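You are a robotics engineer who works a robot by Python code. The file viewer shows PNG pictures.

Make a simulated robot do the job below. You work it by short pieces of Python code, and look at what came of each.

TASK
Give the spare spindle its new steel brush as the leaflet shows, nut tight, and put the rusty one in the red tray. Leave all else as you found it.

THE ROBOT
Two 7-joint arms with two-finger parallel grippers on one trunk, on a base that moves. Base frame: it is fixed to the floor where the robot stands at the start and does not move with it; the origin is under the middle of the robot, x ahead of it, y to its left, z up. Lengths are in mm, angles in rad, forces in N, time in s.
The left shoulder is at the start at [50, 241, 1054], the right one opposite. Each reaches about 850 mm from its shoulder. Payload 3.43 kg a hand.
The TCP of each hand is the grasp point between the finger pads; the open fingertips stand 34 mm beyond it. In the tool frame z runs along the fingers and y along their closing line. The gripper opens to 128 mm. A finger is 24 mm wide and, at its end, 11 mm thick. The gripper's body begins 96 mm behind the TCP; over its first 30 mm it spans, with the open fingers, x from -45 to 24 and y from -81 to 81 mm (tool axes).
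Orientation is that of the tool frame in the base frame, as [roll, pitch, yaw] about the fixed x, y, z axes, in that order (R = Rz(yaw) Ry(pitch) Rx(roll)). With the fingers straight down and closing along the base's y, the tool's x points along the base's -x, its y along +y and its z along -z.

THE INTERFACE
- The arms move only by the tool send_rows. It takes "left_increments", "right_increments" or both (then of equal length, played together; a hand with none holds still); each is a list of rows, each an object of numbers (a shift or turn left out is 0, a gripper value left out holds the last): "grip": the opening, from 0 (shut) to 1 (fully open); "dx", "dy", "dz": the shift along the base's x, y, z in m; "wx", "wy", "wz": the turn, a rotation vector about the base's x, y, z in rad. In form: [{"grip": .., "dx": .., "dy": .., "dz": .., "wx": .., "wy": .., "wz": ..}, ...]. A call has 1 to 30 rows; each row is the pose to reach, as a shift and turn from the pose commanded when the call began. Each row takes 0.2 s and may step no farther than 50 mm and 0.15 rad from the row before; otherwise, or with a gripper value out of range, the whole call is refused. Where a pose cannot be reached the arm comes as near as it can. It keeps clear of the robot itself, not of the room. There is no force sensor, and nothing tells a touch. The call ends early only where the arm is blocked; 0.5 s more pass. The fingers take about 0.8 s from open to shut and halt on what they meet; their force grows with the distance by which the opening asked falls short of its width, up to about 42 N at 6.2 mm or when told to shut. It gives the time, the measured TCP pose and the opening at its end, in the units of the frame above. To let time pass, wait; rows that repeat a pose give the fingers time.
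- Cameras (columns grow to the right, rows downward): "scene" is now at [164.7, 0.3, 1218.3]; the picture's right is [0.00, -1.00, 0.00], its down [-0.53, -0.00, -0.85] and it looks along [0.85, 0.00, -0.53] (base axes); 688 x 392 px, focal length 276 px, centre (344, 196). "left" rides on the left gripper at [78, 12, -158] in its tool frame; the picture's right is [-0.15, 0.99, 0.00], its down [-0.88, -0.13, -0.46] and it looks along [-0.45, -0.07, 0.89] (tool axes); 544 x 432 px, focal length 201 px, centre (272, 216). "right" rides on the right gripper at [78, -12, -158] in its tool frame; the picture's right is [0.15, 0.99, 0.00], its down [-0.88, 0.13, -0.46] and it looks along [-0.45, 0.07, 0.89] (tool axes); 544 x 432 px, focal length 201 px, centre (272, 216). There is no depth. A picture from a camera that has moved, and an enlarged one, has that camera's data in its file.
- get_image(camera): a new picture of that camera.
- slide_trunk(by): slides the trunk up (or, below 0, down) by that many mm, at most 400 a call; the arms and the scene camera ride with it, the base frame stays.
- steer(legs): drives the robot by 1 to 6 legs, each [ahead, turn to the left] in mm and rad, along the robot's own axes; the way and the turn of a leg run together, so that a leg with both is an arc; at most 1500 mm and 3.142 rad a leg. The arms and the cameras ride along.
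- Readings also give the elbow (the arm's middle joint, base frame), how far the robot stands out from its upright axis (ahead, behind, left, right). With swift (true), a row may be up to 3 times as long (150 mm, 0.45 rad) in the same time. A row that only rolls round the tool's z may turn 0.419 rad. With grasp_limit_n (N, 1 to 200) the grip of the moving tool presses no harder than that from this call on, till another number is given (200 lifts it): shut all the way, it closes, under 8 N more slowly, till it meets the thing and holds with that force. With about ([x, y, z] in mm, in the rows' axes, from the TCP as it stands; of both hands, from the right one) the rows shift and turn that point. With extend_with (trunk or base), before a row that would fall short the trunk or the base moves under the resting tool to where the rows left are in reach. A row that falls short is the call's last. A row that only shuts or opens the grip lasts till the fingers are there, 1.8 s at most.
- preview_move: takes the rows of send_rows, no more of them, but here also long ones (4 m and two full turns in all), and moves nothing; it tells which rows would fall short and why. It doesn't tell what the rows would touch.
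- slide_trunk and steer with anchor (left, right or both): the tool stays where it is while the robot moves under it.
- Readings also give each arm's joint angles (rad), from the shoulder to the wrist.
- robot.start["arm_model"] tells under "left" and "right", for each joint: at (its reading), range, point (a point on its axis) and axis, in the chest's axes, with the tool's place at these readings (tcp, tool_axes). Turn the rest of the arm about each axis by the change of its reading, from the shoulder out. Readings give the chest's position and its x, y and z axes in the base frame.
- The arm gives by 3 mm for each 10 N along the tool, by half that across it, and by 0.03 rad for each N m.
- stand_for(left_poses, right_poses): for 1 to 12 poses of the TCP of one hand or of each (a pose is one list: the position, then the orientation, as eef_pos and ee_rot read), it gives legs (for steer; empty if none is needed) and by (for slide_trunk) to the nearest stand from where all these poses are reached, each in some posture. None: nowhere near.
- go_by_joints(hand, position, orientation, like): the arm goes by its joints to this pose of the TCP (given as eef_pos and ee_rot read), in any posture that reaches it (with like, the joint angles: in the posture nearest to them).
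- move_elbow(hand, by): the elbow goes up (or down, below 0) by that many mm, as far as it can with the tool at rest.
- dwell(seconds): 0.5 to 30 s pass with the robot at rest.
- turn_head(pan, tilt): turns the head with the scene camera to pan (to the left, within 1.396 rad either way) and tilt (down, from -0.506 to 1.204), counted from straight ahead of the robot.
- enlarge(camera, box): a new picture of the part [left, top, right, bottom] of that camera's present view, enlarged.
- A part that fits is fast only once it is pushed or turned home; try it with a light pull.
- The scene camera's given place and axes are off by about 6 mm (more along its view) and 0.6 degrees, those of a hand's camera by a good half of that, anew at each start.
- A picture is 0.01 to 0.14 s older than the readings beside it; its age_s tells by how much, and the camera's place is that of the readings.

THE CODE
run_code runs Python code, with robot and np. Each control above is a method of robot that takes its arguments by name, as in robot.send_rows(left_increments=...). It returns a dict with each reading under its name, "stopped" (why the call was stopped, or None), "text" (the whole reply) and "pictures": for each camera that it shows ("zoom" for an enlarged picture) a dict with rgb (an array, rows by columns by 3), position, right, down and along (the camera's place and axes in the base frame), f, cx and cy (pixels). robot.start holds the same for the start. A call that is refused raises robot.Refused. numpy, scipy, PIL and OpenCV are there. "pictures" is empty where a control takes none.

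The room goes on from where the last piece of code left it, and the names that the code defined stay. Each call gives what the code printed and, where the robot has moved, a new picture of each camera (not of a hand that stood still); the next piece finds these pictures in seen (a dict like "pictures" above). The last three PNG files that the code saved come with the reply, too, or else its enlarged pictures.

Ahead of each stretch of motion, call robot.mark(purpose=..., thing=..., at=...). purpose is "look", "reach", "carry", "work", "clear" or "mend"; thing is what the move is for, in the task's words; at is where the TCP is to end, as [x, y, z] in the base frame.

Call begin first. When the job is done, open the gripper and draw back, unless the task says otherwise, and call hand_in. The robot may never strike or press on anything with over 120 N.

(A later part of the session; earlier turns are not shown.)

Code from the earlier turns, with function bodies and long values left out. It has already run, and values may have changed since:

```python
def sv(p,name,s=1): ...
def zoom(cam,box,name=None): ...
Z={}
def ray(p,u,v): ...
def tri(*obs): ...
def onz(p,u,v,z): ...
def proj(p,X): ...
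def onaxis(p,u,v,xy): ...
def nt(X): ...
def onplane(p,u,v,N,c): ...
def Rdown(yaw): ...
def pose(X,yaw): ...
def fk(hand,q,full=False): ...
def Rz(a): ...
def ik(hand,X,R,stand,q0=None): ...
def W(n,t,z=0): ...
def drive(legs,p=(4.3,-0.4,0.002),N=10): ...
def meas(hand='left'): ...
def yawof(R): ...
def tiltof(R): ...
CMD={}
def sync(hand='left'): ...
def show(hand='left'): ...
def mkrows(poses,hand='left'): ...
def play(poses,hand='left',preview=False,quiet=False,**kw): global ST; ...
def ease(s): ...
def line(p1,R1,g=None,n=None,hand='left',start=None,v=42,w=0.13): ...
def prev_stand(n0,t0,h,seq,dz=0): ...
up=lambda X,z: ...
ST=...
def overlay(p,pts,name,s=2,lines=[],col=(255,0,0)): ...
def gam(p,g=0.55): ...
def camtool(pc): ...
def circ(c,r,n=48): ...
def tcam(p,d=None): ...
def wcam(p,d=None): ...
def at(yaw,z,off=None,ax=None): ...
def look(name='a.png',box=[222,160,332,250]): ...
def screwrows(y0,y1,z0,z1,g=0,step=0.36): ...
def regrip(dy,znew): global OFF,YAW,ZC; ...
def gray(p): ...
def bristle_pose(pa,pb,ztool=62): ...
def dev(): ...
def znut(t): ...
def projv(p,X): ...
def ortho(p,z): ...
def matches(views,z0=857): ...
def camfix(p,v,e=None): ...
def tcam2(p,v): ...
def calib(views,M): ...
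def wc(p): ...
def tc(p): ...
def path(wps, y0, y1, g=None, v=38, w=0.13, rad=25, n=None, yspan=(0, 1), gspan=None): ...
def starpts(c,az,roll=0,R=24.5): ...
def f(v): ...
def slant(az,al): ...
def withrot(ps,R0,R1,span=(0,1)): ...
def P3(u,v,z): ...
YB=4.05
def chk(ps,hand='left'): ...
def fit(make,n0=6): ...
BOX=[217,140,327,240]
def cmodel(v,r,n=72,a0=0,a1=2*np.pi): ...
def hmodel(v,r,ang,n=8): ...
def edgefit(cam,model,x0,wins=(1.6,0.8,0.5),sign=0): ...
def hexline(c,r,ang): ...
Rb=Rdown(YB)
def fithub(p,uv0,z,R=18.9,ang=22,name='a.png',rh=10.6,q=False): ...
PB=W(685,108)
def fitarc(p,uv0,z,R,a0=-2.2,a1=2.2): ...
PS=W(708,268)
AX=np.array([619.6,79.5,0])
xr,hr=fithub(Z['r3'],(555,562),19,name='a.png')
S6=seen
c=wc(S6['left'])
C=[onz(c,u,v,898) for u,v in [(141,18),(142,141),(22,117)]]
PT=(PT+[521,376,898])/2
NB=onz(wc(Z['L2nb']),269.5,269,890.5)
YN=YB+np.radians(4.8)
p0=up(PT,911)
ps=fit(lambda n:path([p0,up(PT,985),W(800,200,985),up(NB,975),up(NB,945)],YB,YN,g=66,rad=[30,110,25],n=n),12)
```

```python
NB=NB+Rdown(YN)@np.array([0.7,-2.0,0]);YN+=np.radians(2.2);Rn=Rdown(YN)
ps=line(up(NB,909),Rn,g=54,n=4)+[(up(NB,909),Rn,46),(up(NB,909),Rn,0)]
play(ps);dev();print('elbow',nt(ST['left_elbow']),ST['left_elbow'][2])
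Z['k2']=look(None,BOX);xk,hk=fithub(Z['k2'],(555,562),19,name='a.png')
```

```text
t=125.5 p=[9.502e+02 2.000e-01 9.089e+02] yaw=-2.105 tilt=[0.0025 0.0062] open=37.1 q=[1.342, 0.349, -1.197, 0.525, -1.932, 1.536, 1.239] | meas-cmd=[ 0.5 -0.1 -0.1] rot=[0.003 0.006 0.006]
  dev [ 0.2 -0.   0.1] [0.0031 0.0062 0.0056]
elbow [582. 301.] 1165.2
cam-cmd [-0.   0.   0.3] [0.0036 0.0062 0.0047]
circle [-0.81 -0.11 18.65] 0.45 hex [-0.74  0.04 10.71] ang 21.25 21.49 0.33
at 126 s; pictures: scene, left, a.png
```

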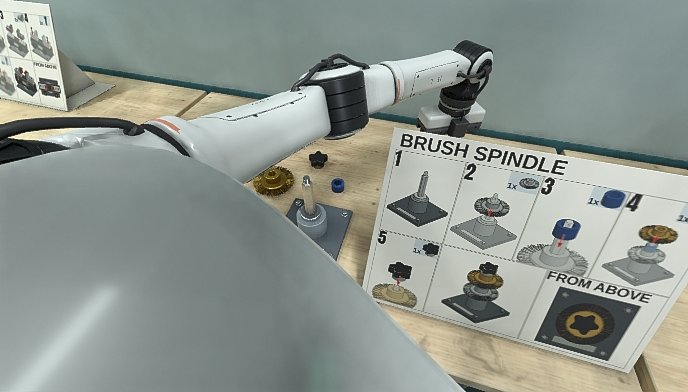

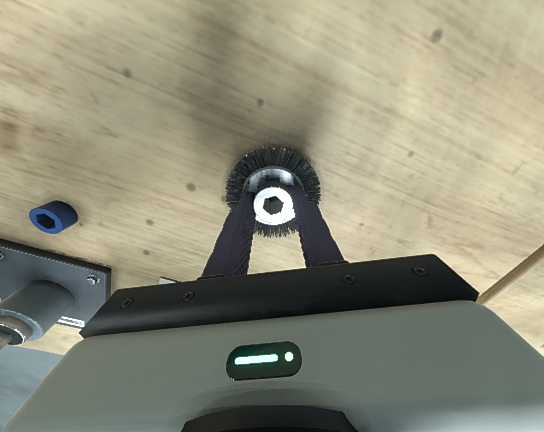

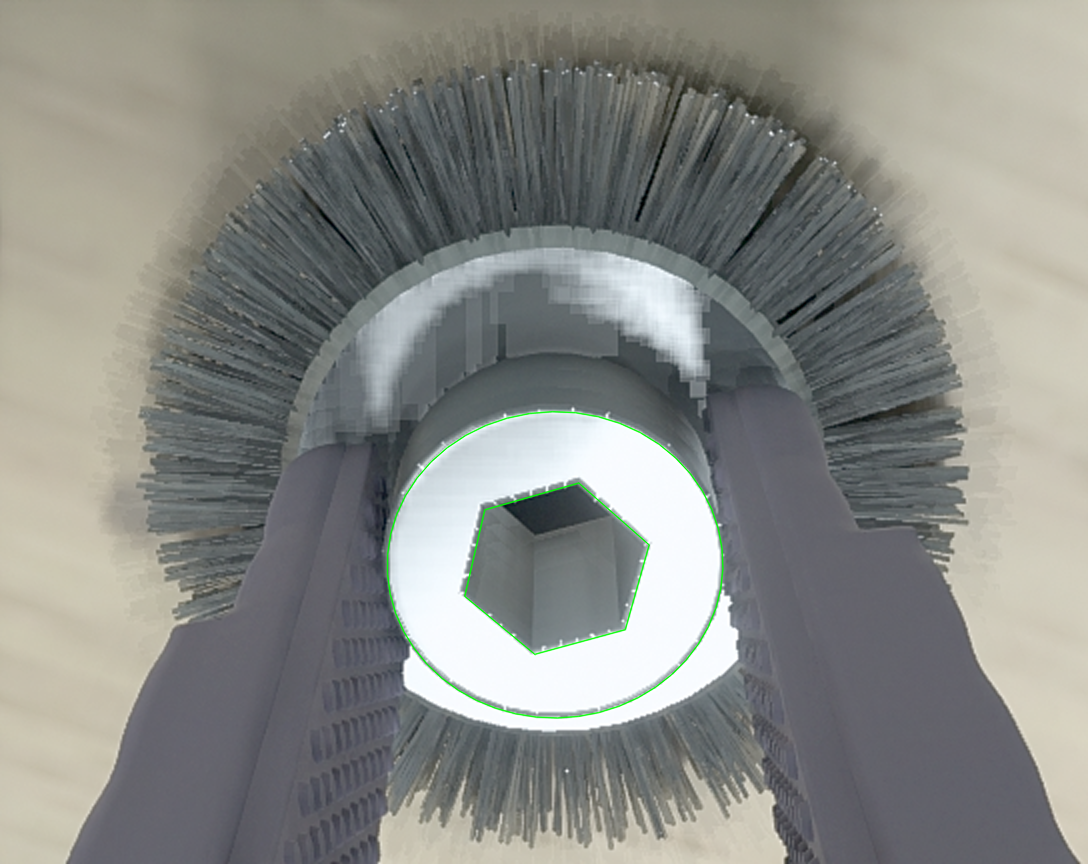

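```python
p0=CMD['left'][0];YK=YB+np.radians(0.5)
ps=fit(lambda n:path([p0,up(NB,965),W(770,280,1060),up(AX,1094),up(AX,1082)],YN,YK,g=0,rad=[40,90,10],n=n),15)+[(up(AX,1077),Rdown(YK),0)]
for a in ps: print(nt(a[0]),a[0][2].round(),end='; ')
play(ps,preview=True)
robot.mark(purpose='carry',thing='new steel brush',at=list(up(AX,976)))
play(ps);dev()
Z['k3']=look(None,BOX);xk,hk=fithub(Z['k3'],(555,562),19,name='a.png')
Z['sk3']=zoom('scene',[265,130,355,235]);sv(gam(Z['sk3']),'b.png',2)
```

```text
[815. 487.] 918.0; [815. 486.] 935.0; [814. 479.] 958.0; [809. 458.] 978.0; [802. 427.] 992.0; [795. 393.] 1008.0; [787. 357.] 1025.0; [773. 322.] 1042.0; [748. 293.] 1057.0; [714. 274.] 1068.0; [677. 266.] 1076.0; [643. 261.] 1082.0; [614. 256.] 1087.0; [591. 252.] 1091.0; [575. 250.] 1090.0; [573. 250.] 1082.0; [573. 250.] 1077.0; every row is in reach
t=129.3 p=[ 620.5   79.1 1076.8] yaw=-2.227 tilt=[0.0018 0.0057] open=37.1 q=[1.276, 1.518, -0.93, 2.255, -1.354, 1.852, 1.738] | meas-cmd=[ 0.9 -0.4 -0.2] rot=[ 0.002  0.006 -0.002]
  dev [-0.  -0.5 -0.3] [ 0.0007  0.0052 -0.0022]
cam-cmd [-0.9 -0.7 -0.4] [-0.0005  0.0047 -0.0022]
circle [-0.75 -0.18 18.82] 0.45 hex [-0.42 -0.13 10.68] ang 21.5 21.38 0.32
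at 129 s; pictures: scene, left, a.png, b.png
```

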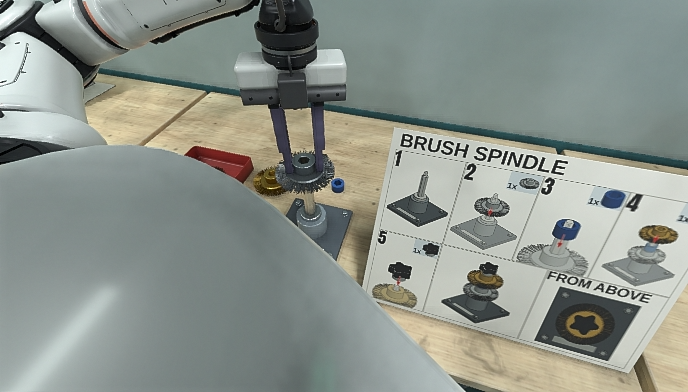

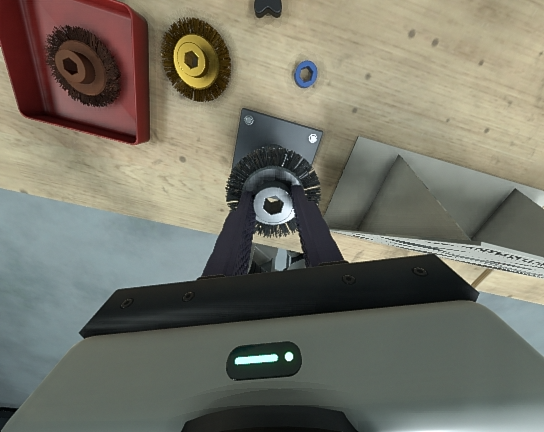

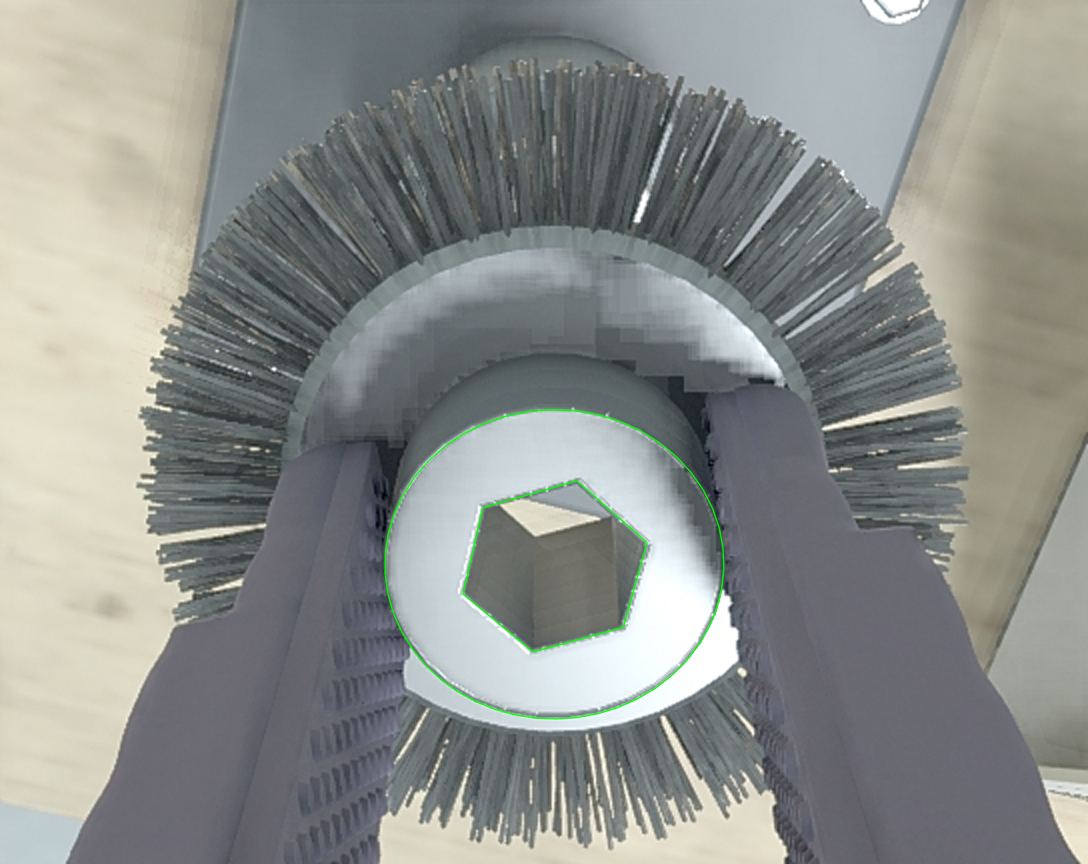

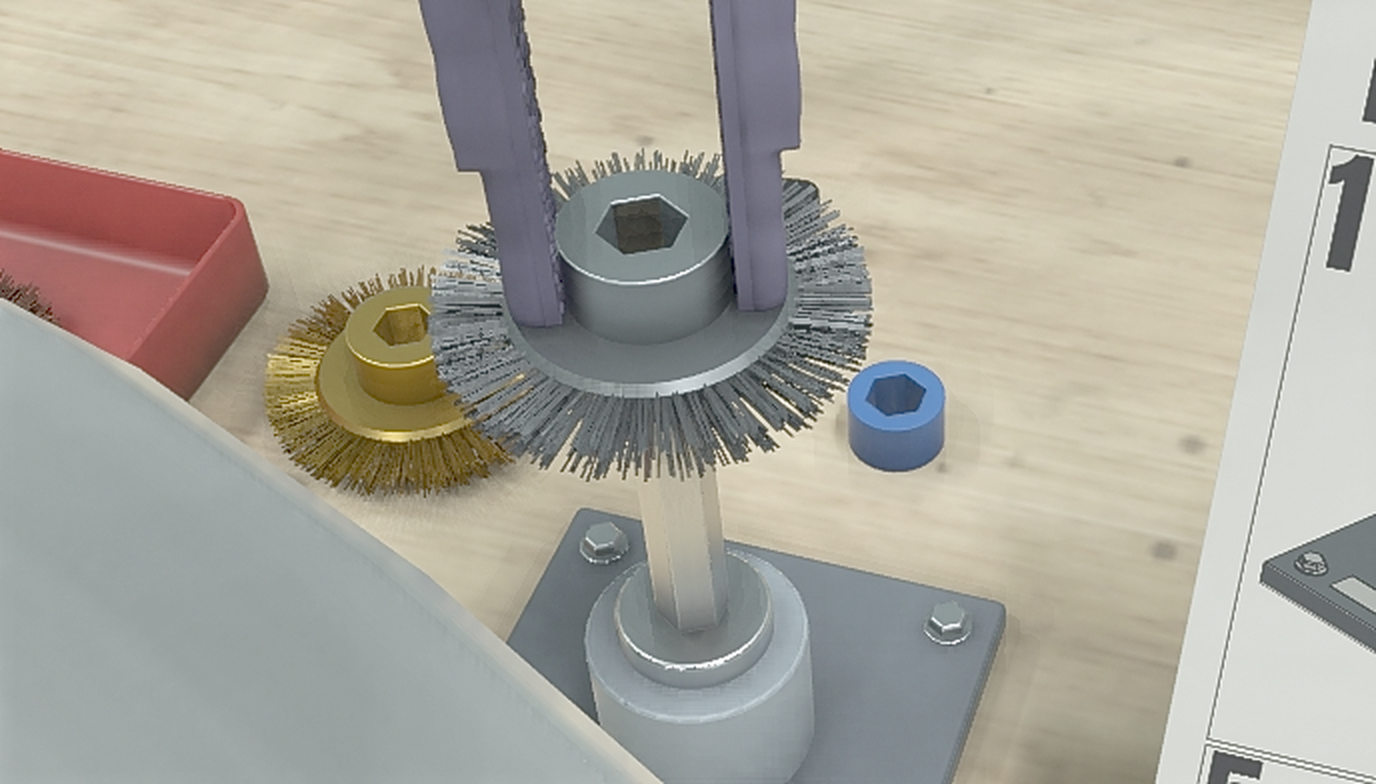

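```python
Rk=Rdown(YK)
play([(up(AX,z),Rk,0) for z in (1070,1063,1058,1054,1050,1047)]);d,w=dev()
Z['k4']=zoom('left',BOX);x,h=fithub(Z['k4'],(555,562),19,name='b.png')
if d[2]<2 and abs(x[0]-xk[0])<0.6:
    play([(up(AX,z),Rk,0) for z in (1041,1030,1017,1004,992,984,979,976,974.5)]);dev()
Z['k5']=zoom('left',BOX);fitarc(Z['k5'],(555,562),19,18.9,-2,2);sv(gam(Z['k5']),'a.png',2)
Z['sk5']=zoom('scene',[270,160,350,245]);sv(gam(Z['sk5']),'c.png',2)
```

```text
t=130.8 p=[ 620.5   78.3 1047.3] yaw=-2.227 tilt=[0.0006 0.0041] open=37.1 q=[1.208, 1.548, -0.979, 2.283, -1.422, 1.754, 1.721] | meas-cmd=[ 0.9 -1.2  0.3] rot=[ 0.001  0.004 -0.002]
  dev [-0.   0.  -0.1] [-0.0012  0.0051 -0.0028]
circle [-0.73 -0.15 18.82] 0.48 hex [-0.64 -0.18 10.52] ang 21.5 21.41 0.22
t=132.9 p=[619.8  79.2 976. ] yaw=-2.226 tilt=[0.0024 0.0064] open=37.1 q=[1.052, 1.567, -1.101, 2.302, -1.6, 1.543, 1.709] | meas-cmd=[ 0.2 -0.3  1.5] rot=[ 0.002  0.006 -0.001]
  dev [ 0.  -0.   1.7] [ 0.0024  0.006  -0.0007]
arc [-0.42 -0.25 18.6 ] 0.28
at 133 s; pictures: scene, left, b.png, a.png, c.png
```

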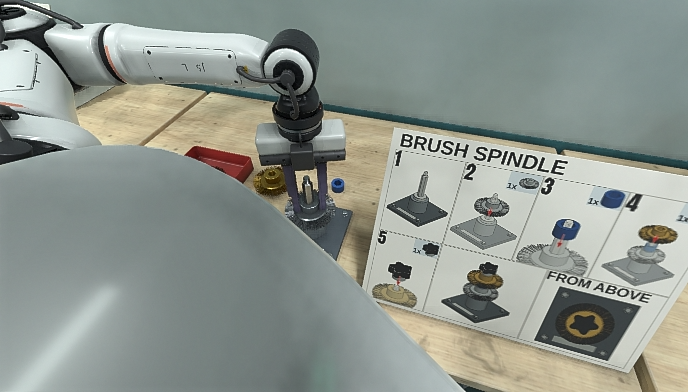

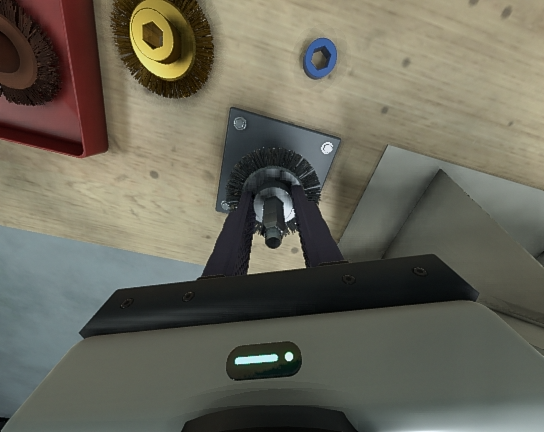

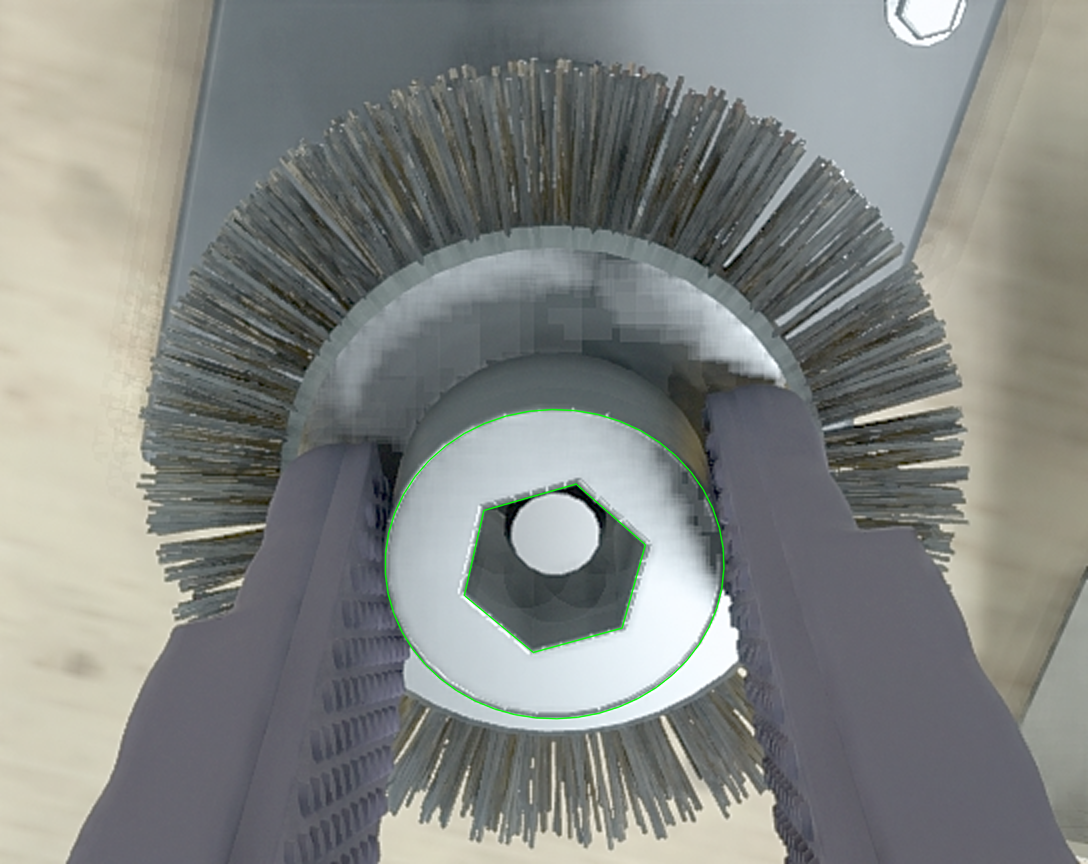

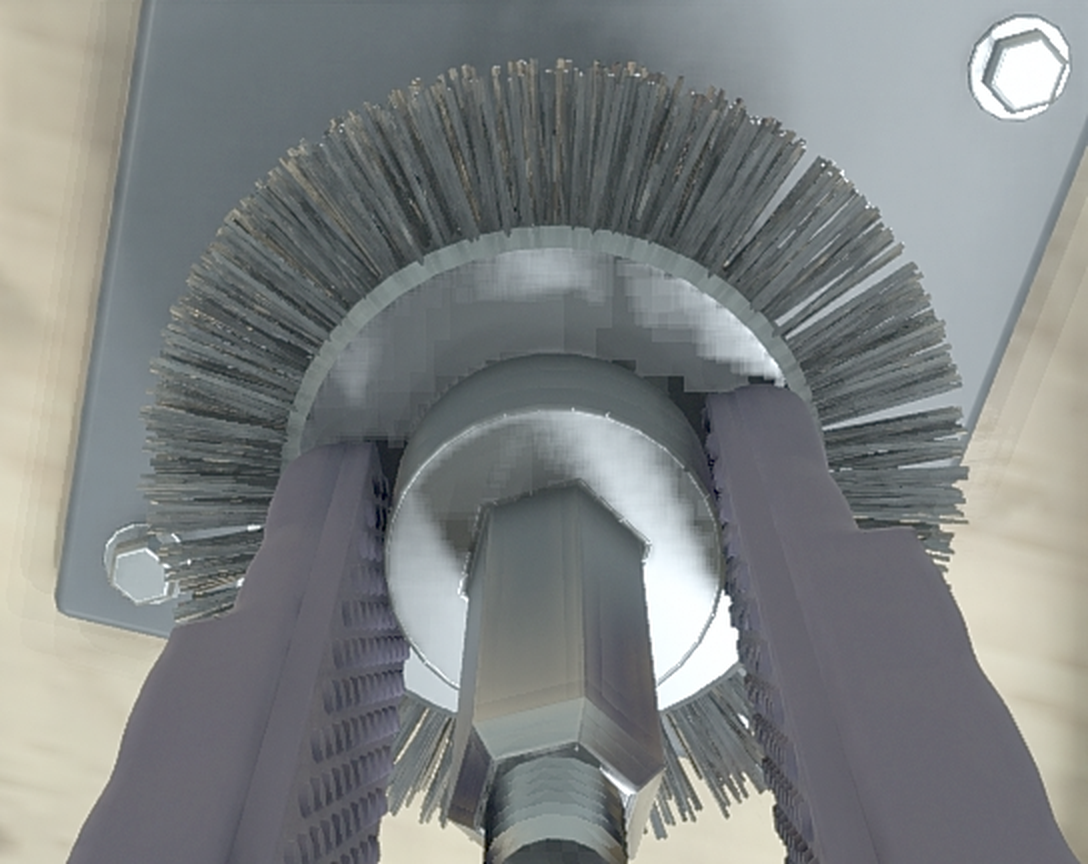

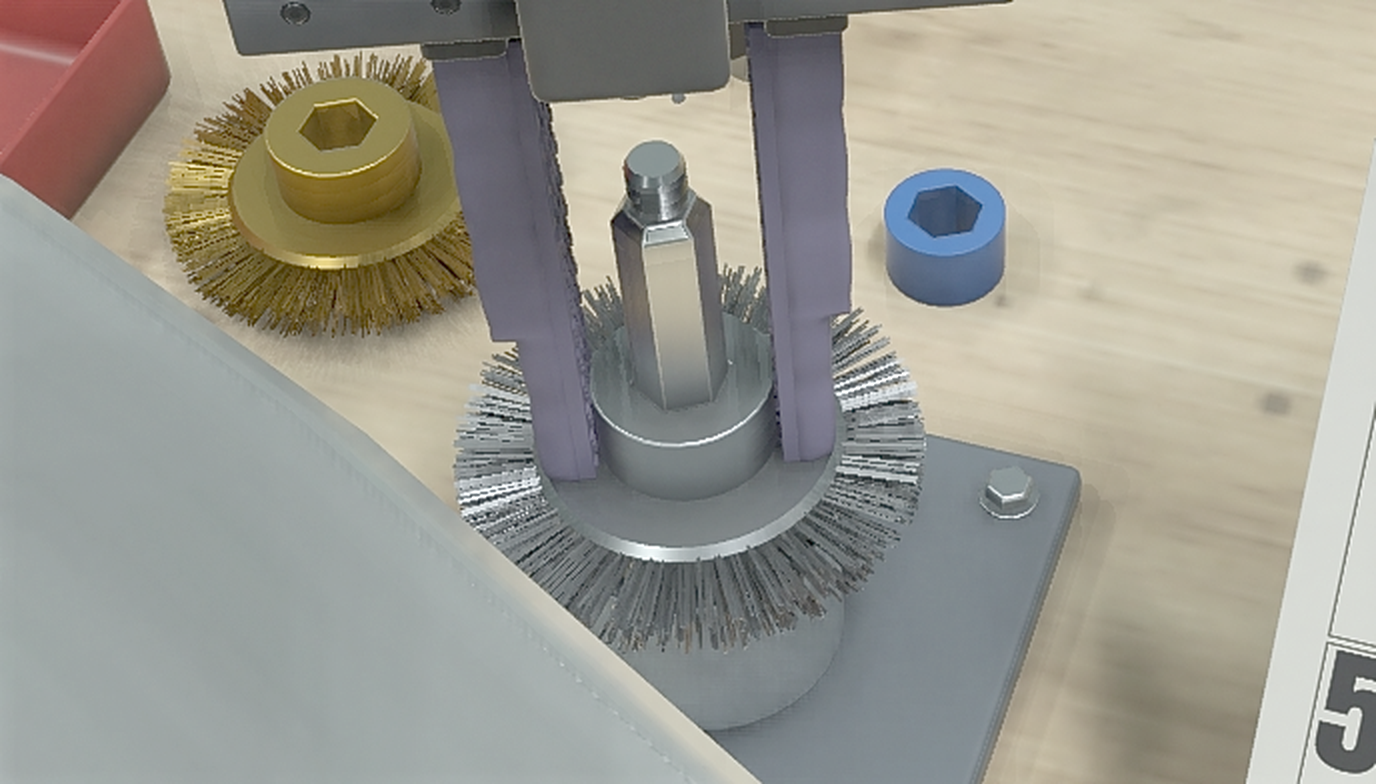

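```python
robot.mark(purpose='clear',thing='new steel brush',at=list(up(AX,1070)))
play([(up(AX,975.5),Rk,56)],quiet=True)
p0=CMD['left'][0]
ps=fit(lambda n:path([p0,up(AX,1078),up(PS,1074),up(PS,914)],YK,YB,g=56,rad=[20,66],n=n),12)+[(up(PS,z),Rb,g) for z,g in ((903,52),(897,46),(895,42))]
for a in ps: print(nt(a[0]),a[0][2].round(),end='; ')
robot.mark(purpose='reach',thing='blue spacer',at=list(up(PS,895)))
play(ps);dev()
Z['s6']=zoom('left',BOX);x,h=fithub(Z['s6'],(555,572),17.5,R=16,name='b.png')
if np.hypot(x[0]+0.6,x[1])<2:
    play([(up(PS,895),Rb,0)],quiet=True)
    p0=CMD['left'][0]
    ps=fit(lambda n:path([p0,up(PS,1076),up(AX,1078),up(AX,1068)],YB,YB,g=0,rad=[66,9],n=n),11)+[(up(AX,1063),Rb,0)]
    robot.mark(purpose='carry',thing='blue spacer',at=list(up(AX,994)))
    play(ps);dev()
    Z['s7']=zoom('left',BOX);x,h=fithub(Z['s7'],(555,572),17.5,R=16,name='a.png')
    Z['ss7']=zoom('scene',[275,140,345,215]);sv(gam(Z['ss7']),'c.png',2)
```

```text
[573. 250.] 986.0; [573. 250.] 1008.0; [573. 250.] 1038.0; [578. 250.] 1073.0; [618. 256.] 1077.0; [661. 262.] 1074.0; [696. 266.] 1052.0; [708. 268.] 1013.0; [708. 268.] 977.0; [708. 268.] 946.0; [708. 268.] 925.0; [708. 268.] 914.0; [708. 268.] 903.0; [708. 268.] 897.0; [708. 268.] 895.0; t=137.3 p=[746.3 133.4 894.5] yaw=-2.232 tilt=[-0.0007  0.0089] open=41.7 q=[1.021, 1.26, -1.189, 1.703, -1.747, 1.456, 1.391] | meas-cmd=[ 1.1  0.2 -0.5] rot=[-0.001  0.009  0.002]
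  dev [ 0.8  0.5 -0.1] [0.0001 0.0073 0.0009]
circle [-0.61 -0.58 15.87] 0.47 hex [-0.54 -0.74 10.56] ang 22.5 23.38 0.21
t=141.1 p=[ 620.7   79.7 1062.6] yaw=-2.232 tilt=[-0.0007  0.0089] open=30.4 q=[1.248, 1.529, -0.948, 2.264, -1.382, 1.815, 1.723] | meas-cmd=[ 1.1  0.2 -0.4] rot=[-0.001  0.009  0.002]
  dev [0.4 0.1 0.3] [0.0003 0.008  0.0008]
circle [-0.39 -0.1  16.06] 0.2 hex [-0.58 -0.32 10.46] ang 23.75 21.51 0.36
at 141 s; pictures: scene, left, b.png, a.png, c.png
```

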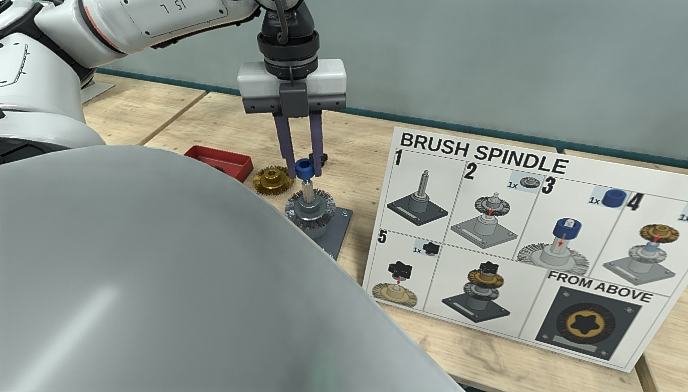

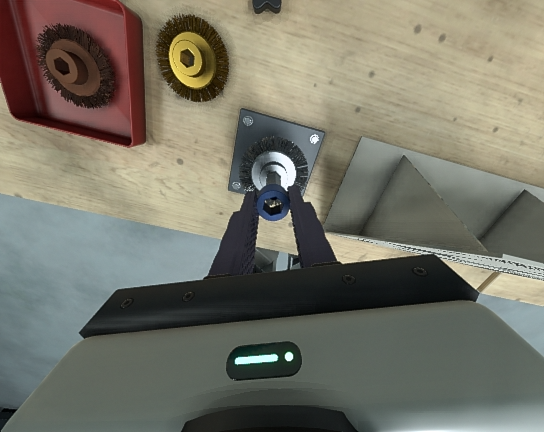

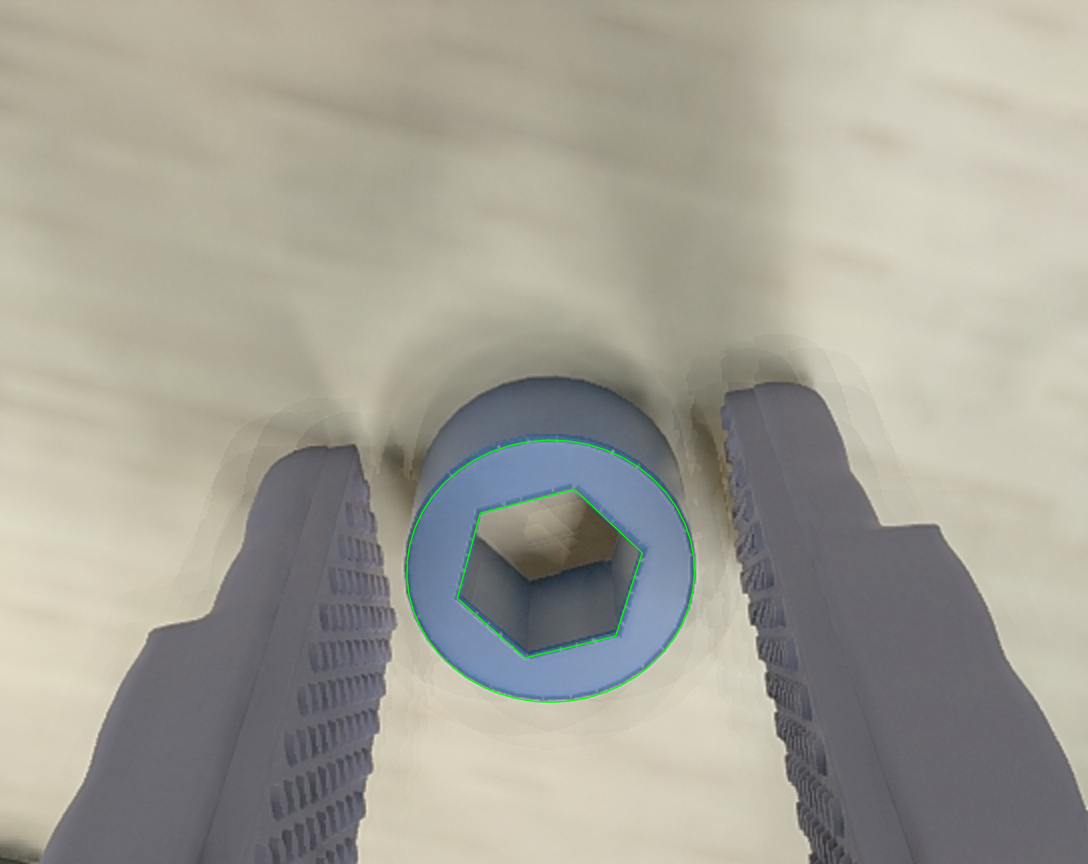

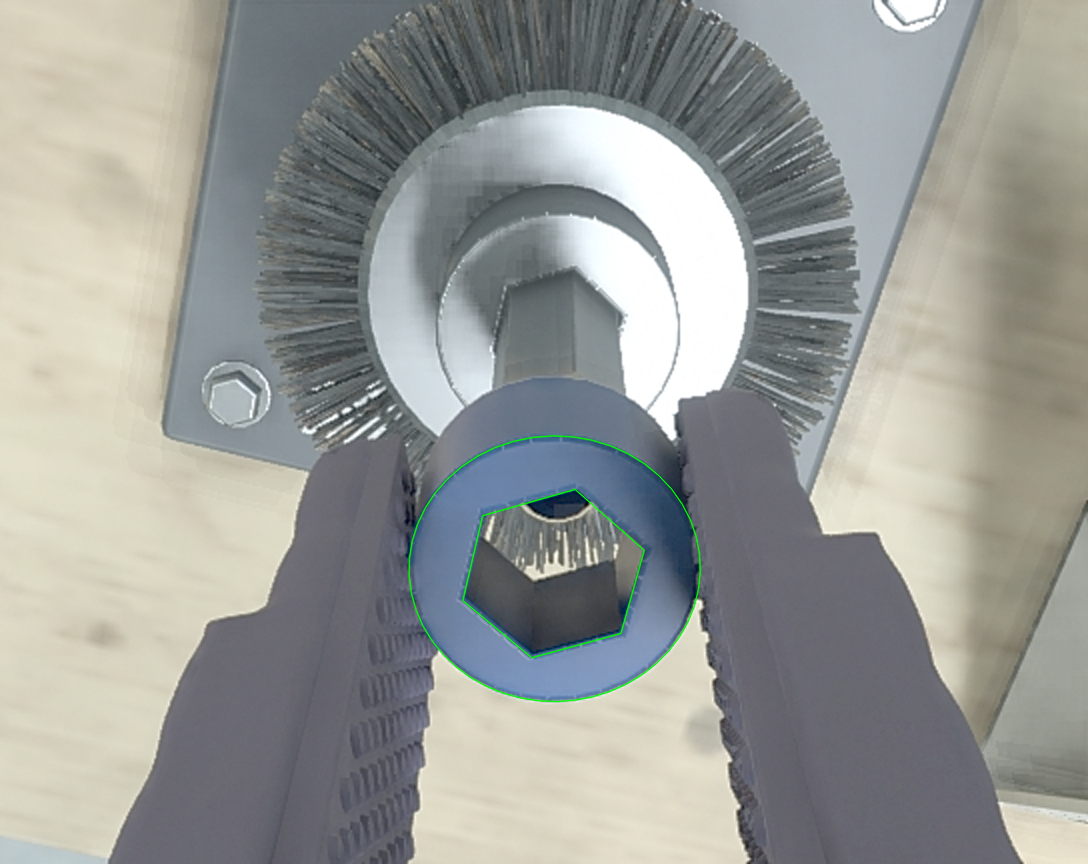

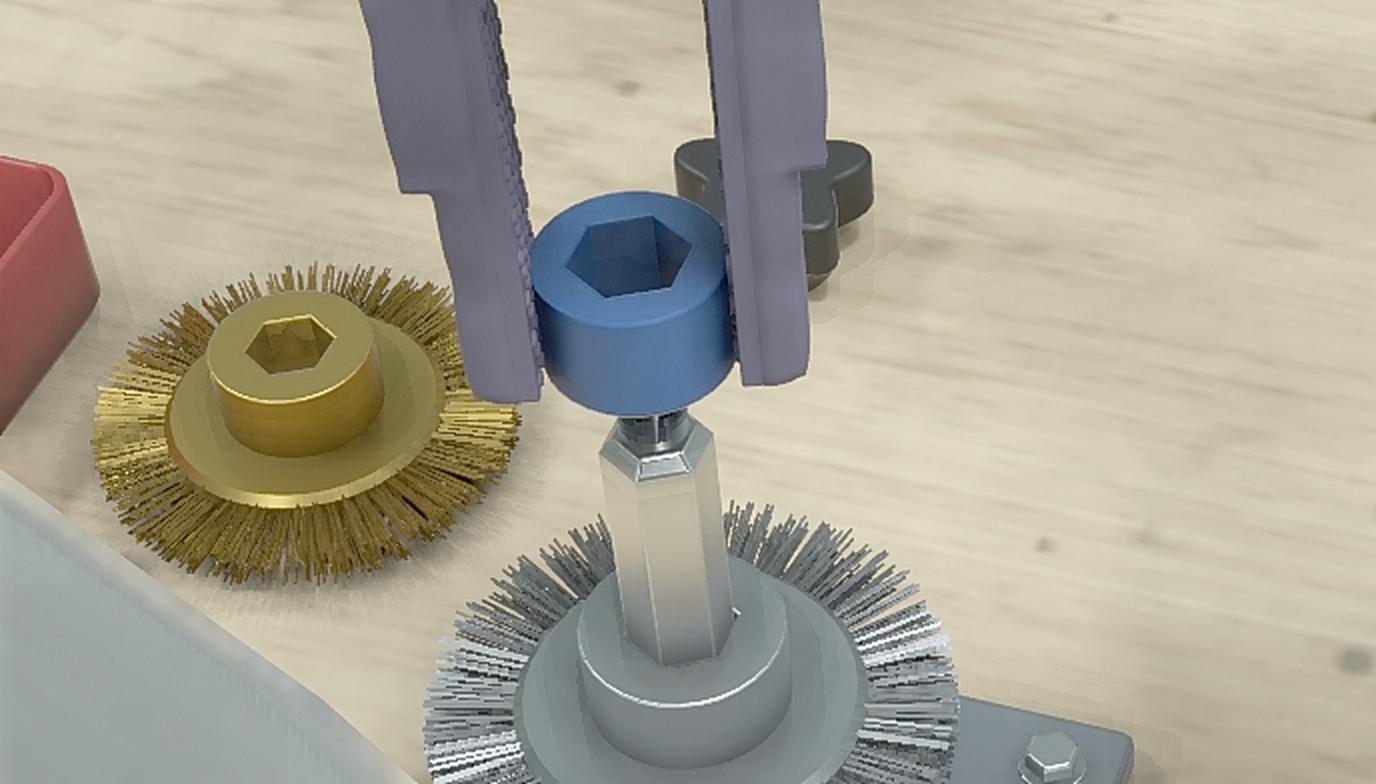

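```python
play([(up(AX,z),Rb,0) for z in (1056,1049,1044,1040,1036,1033)]);d,w=dev()
Z['s8']=zoom('left',BOX);x2=fitarc(Z['s8'],(555,572),17.5,16)
if d[2]<2 and abs(x2[0]-x[0])<0.7:
    play([(up(AX,z),Rb,0) for z in (1027,1017,1007,999,995,993)]);dev()
Z['s9']=zoom('left',BOX);fitarc(Z['s9'],(555,572),17.5,16);sv(gam(Z['s9']),'a.png',2)
Z['ss9']=zoom('scene',[270,150,350,235]);sv(gam(Z['ss9']),'b.png',2)
```

```text
t=142.8 p=[ 620.2   80.  1033.3] yaw=-2.232 tilt=[-0.0007  0.0089] open=30.4 q=[1.18, 1.553, -0.998, 2.288, -1.45, 1.719, 1.71] | meas-cmd=[0.6 0.5 0.3] rot=[-0.001  0.009  0.002]
  dev [ 0.6 -0.1  0.5] [-0.0002  0.0081  0.0001]
arc [-0.3  -0.11 16.  ] 0.16
t=144.2 p=[620.6  78.8 995.2] yaw=-2.233 tilt=[0.0026 0.005 ] open=30.4 q=[1.094, 1.569, -1.065, 2.304, -1.548, 1.599, 1.703] | meas-cmd=[ 1.  -0.7  2.2] rot=[0.003 0.005 0.001]
  dev [ 0.4 -0.8  2.4] [0.0014 0.0065 0.0008]
arc [-0.17  0.11 15.79] 0.26
at 144 s; pictures: scene, left, a.png, b.png
```

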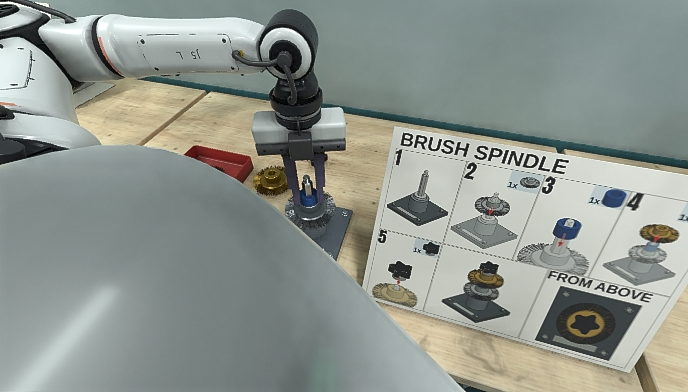

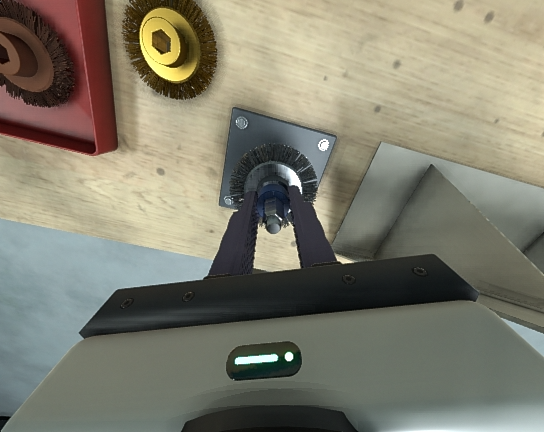

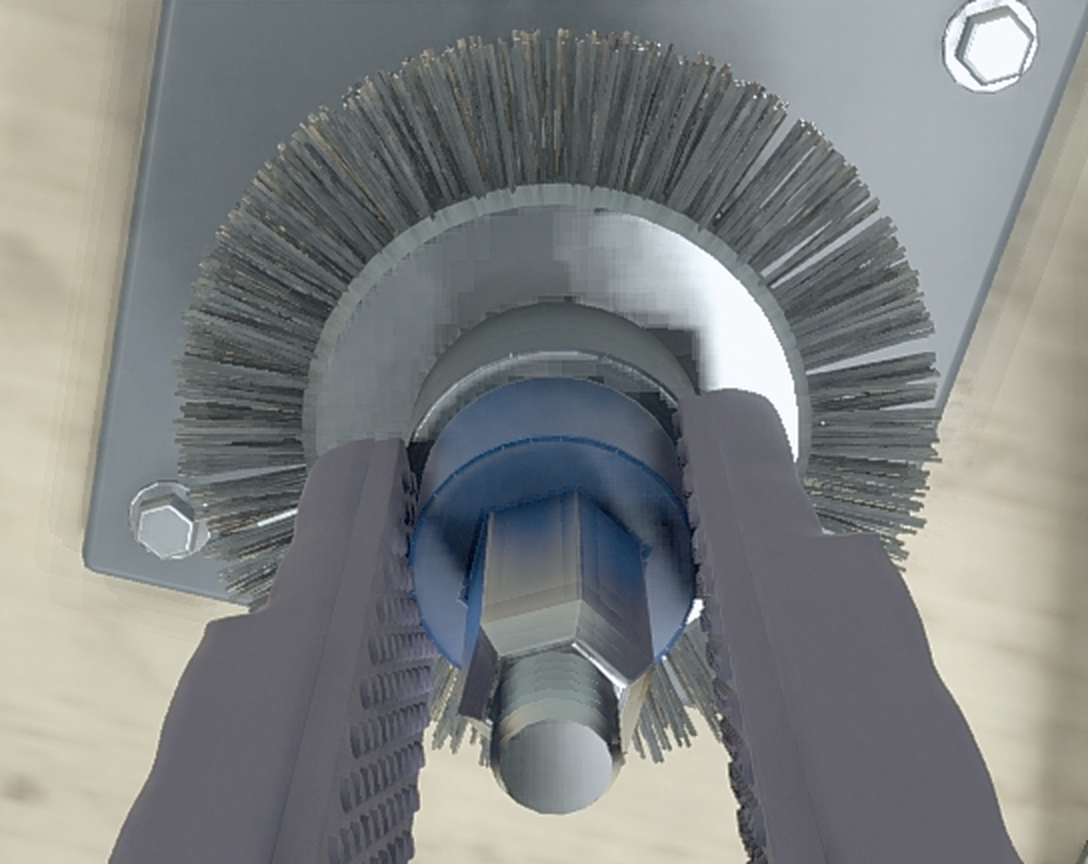

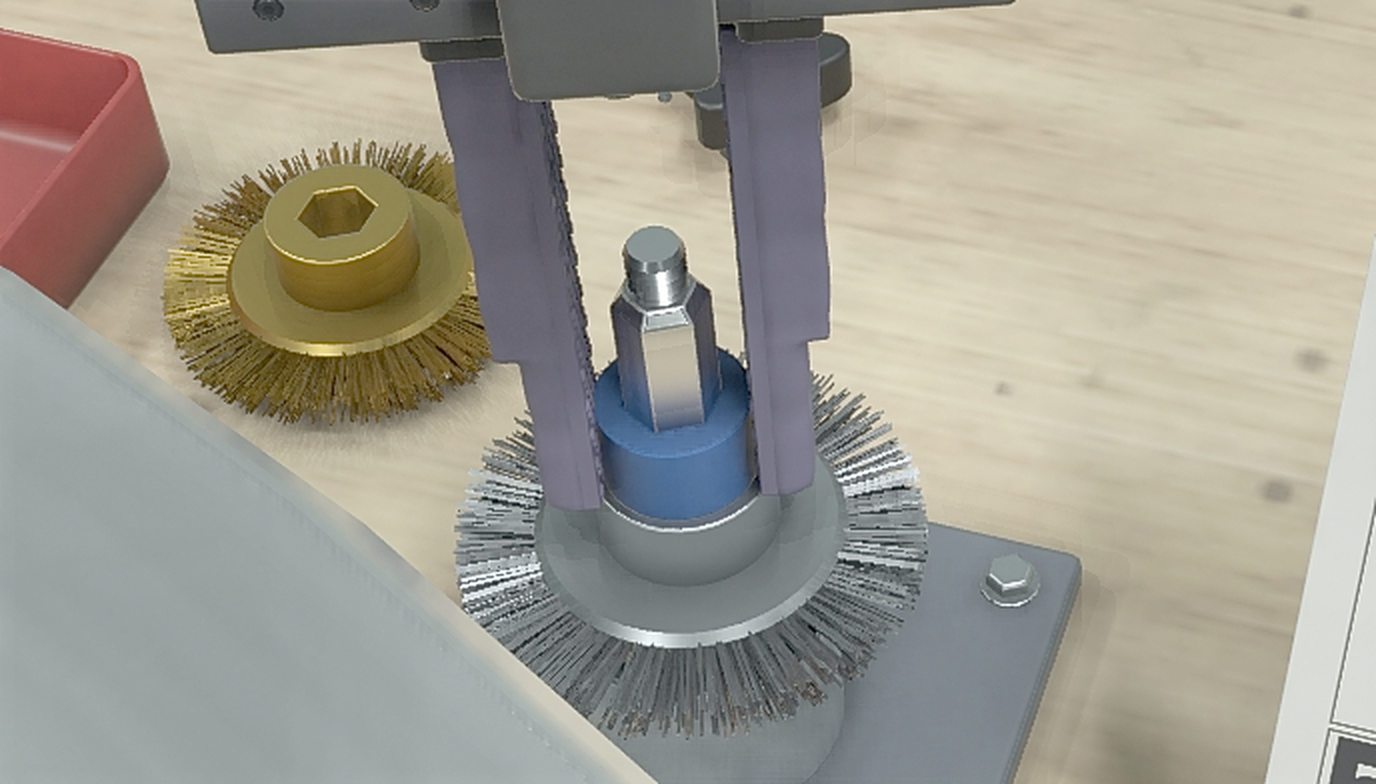

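```python
robot.mark(purpose='clear',thing='blue spacer',at=list(up(AX,1070)))
play([(up(AX,994.5),Rb,56)],quiet=True)
p0=CMD['left'][0]
ps=fit(lambda n:path([p0,up(AX,1078),up(PB,1072),up(PB,928)],YB,YB,g=56,rad=[20,85],n=n),12)+[(up(PB,z),Rb,g) for z,g in ((917,54),(911,50),(909,48))]
for a in ps: print(nt(a[0]),a[0][2].round(),end='; ')
robot.mark(purpose='reach',thing='brass brush',at=list(up(PB,909)))
play(ps);dev()
Z['b6']=zoom('left',BOX);x,h=fithub(Z['b6'],(555,562),19,name='b.png')
if np.hypot(x[0]+0.6,x[1])<2:
    play([(up(PB,909),Rb,0)],quiet=True)
    p0=CMD['left'][0]
    ps=fit(lambda n:path([p0,up(PB,1090),up(AX,1092),up(AX,1082)],YB,YB,g=0,rad=[75,9],n=n),12)+[(up(AX,1077),Rb,0)]
    robot.mark(purpose='carry',thing='brass brush',at=list(up(AX,1028)))
    play(ps);dev()
    Z['b7']=zoom('left',BOX);x,h=fithub(Z['b7'],(555,562),19,name='a.png')
    Z['sb7']=zoom('scene',[265,130,355,235]);sv(gam(Z['sb7']),'c.png',2)
```

```text
[573. 250.] 1005.0; [573. 250.] 1027.0; [573. 250.] 1057.0; [588. 231.] 1077.0; [613. 198.] 1076.0; [640. 164.] 1074.0; [666. 132.] 1059.0; [681. 113.] 1027.0; [685. 108.] 991.0; [685. 108.] 961.0; [685. 108.] 939.0; [685. 108.] 928.0; [685. 108.] 917.0; [685. 108.] 911.0; [685. 108.] 909.0; t=148.4 p=[643.9 258.8 908.2] yaw=-2.233 tilt=[-0.0006  0.0025] open=47.5 q=[0.949, 1.714, -1.258, 1.791, -1.553, 1.258, 1.056] | meas-cmd=[ 0.5  0.1 -0.8] rot=[-0.001  0.002  0.001]
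  dev [ 0.4 -0.3 -0.8] [-0.      0.0018  0.001 ]
circle [ 0.14 -0.49 18.87] 0.39 hex [ 0.22 -0.51 10.58] ang 23.0 22.14 0.26
t=152.7 p=[ 621.4   80.1 1075.7] yaw=-2.232 tilt=[0.002  0.0042] open=36.9 q=[1.114, 1.497, -0.735, 2.248, -1.347, 1.89, 1.74] | meas-cmd=[ 1.8  0.6 -1.3] rot=[0.002 0.004 0.002]
  dev [ 0.5  0.1 -1.5] [0.0016 0.0046 0.0016]
circle [-1.000e-02 -9.000e-02  1.882e+01] 0.4 hex [ 0.33 -0.13 10.76] ang 23.75 22.68 0.3
at 153 s; pictures: scene, left, b.png, a.png, c.png
```

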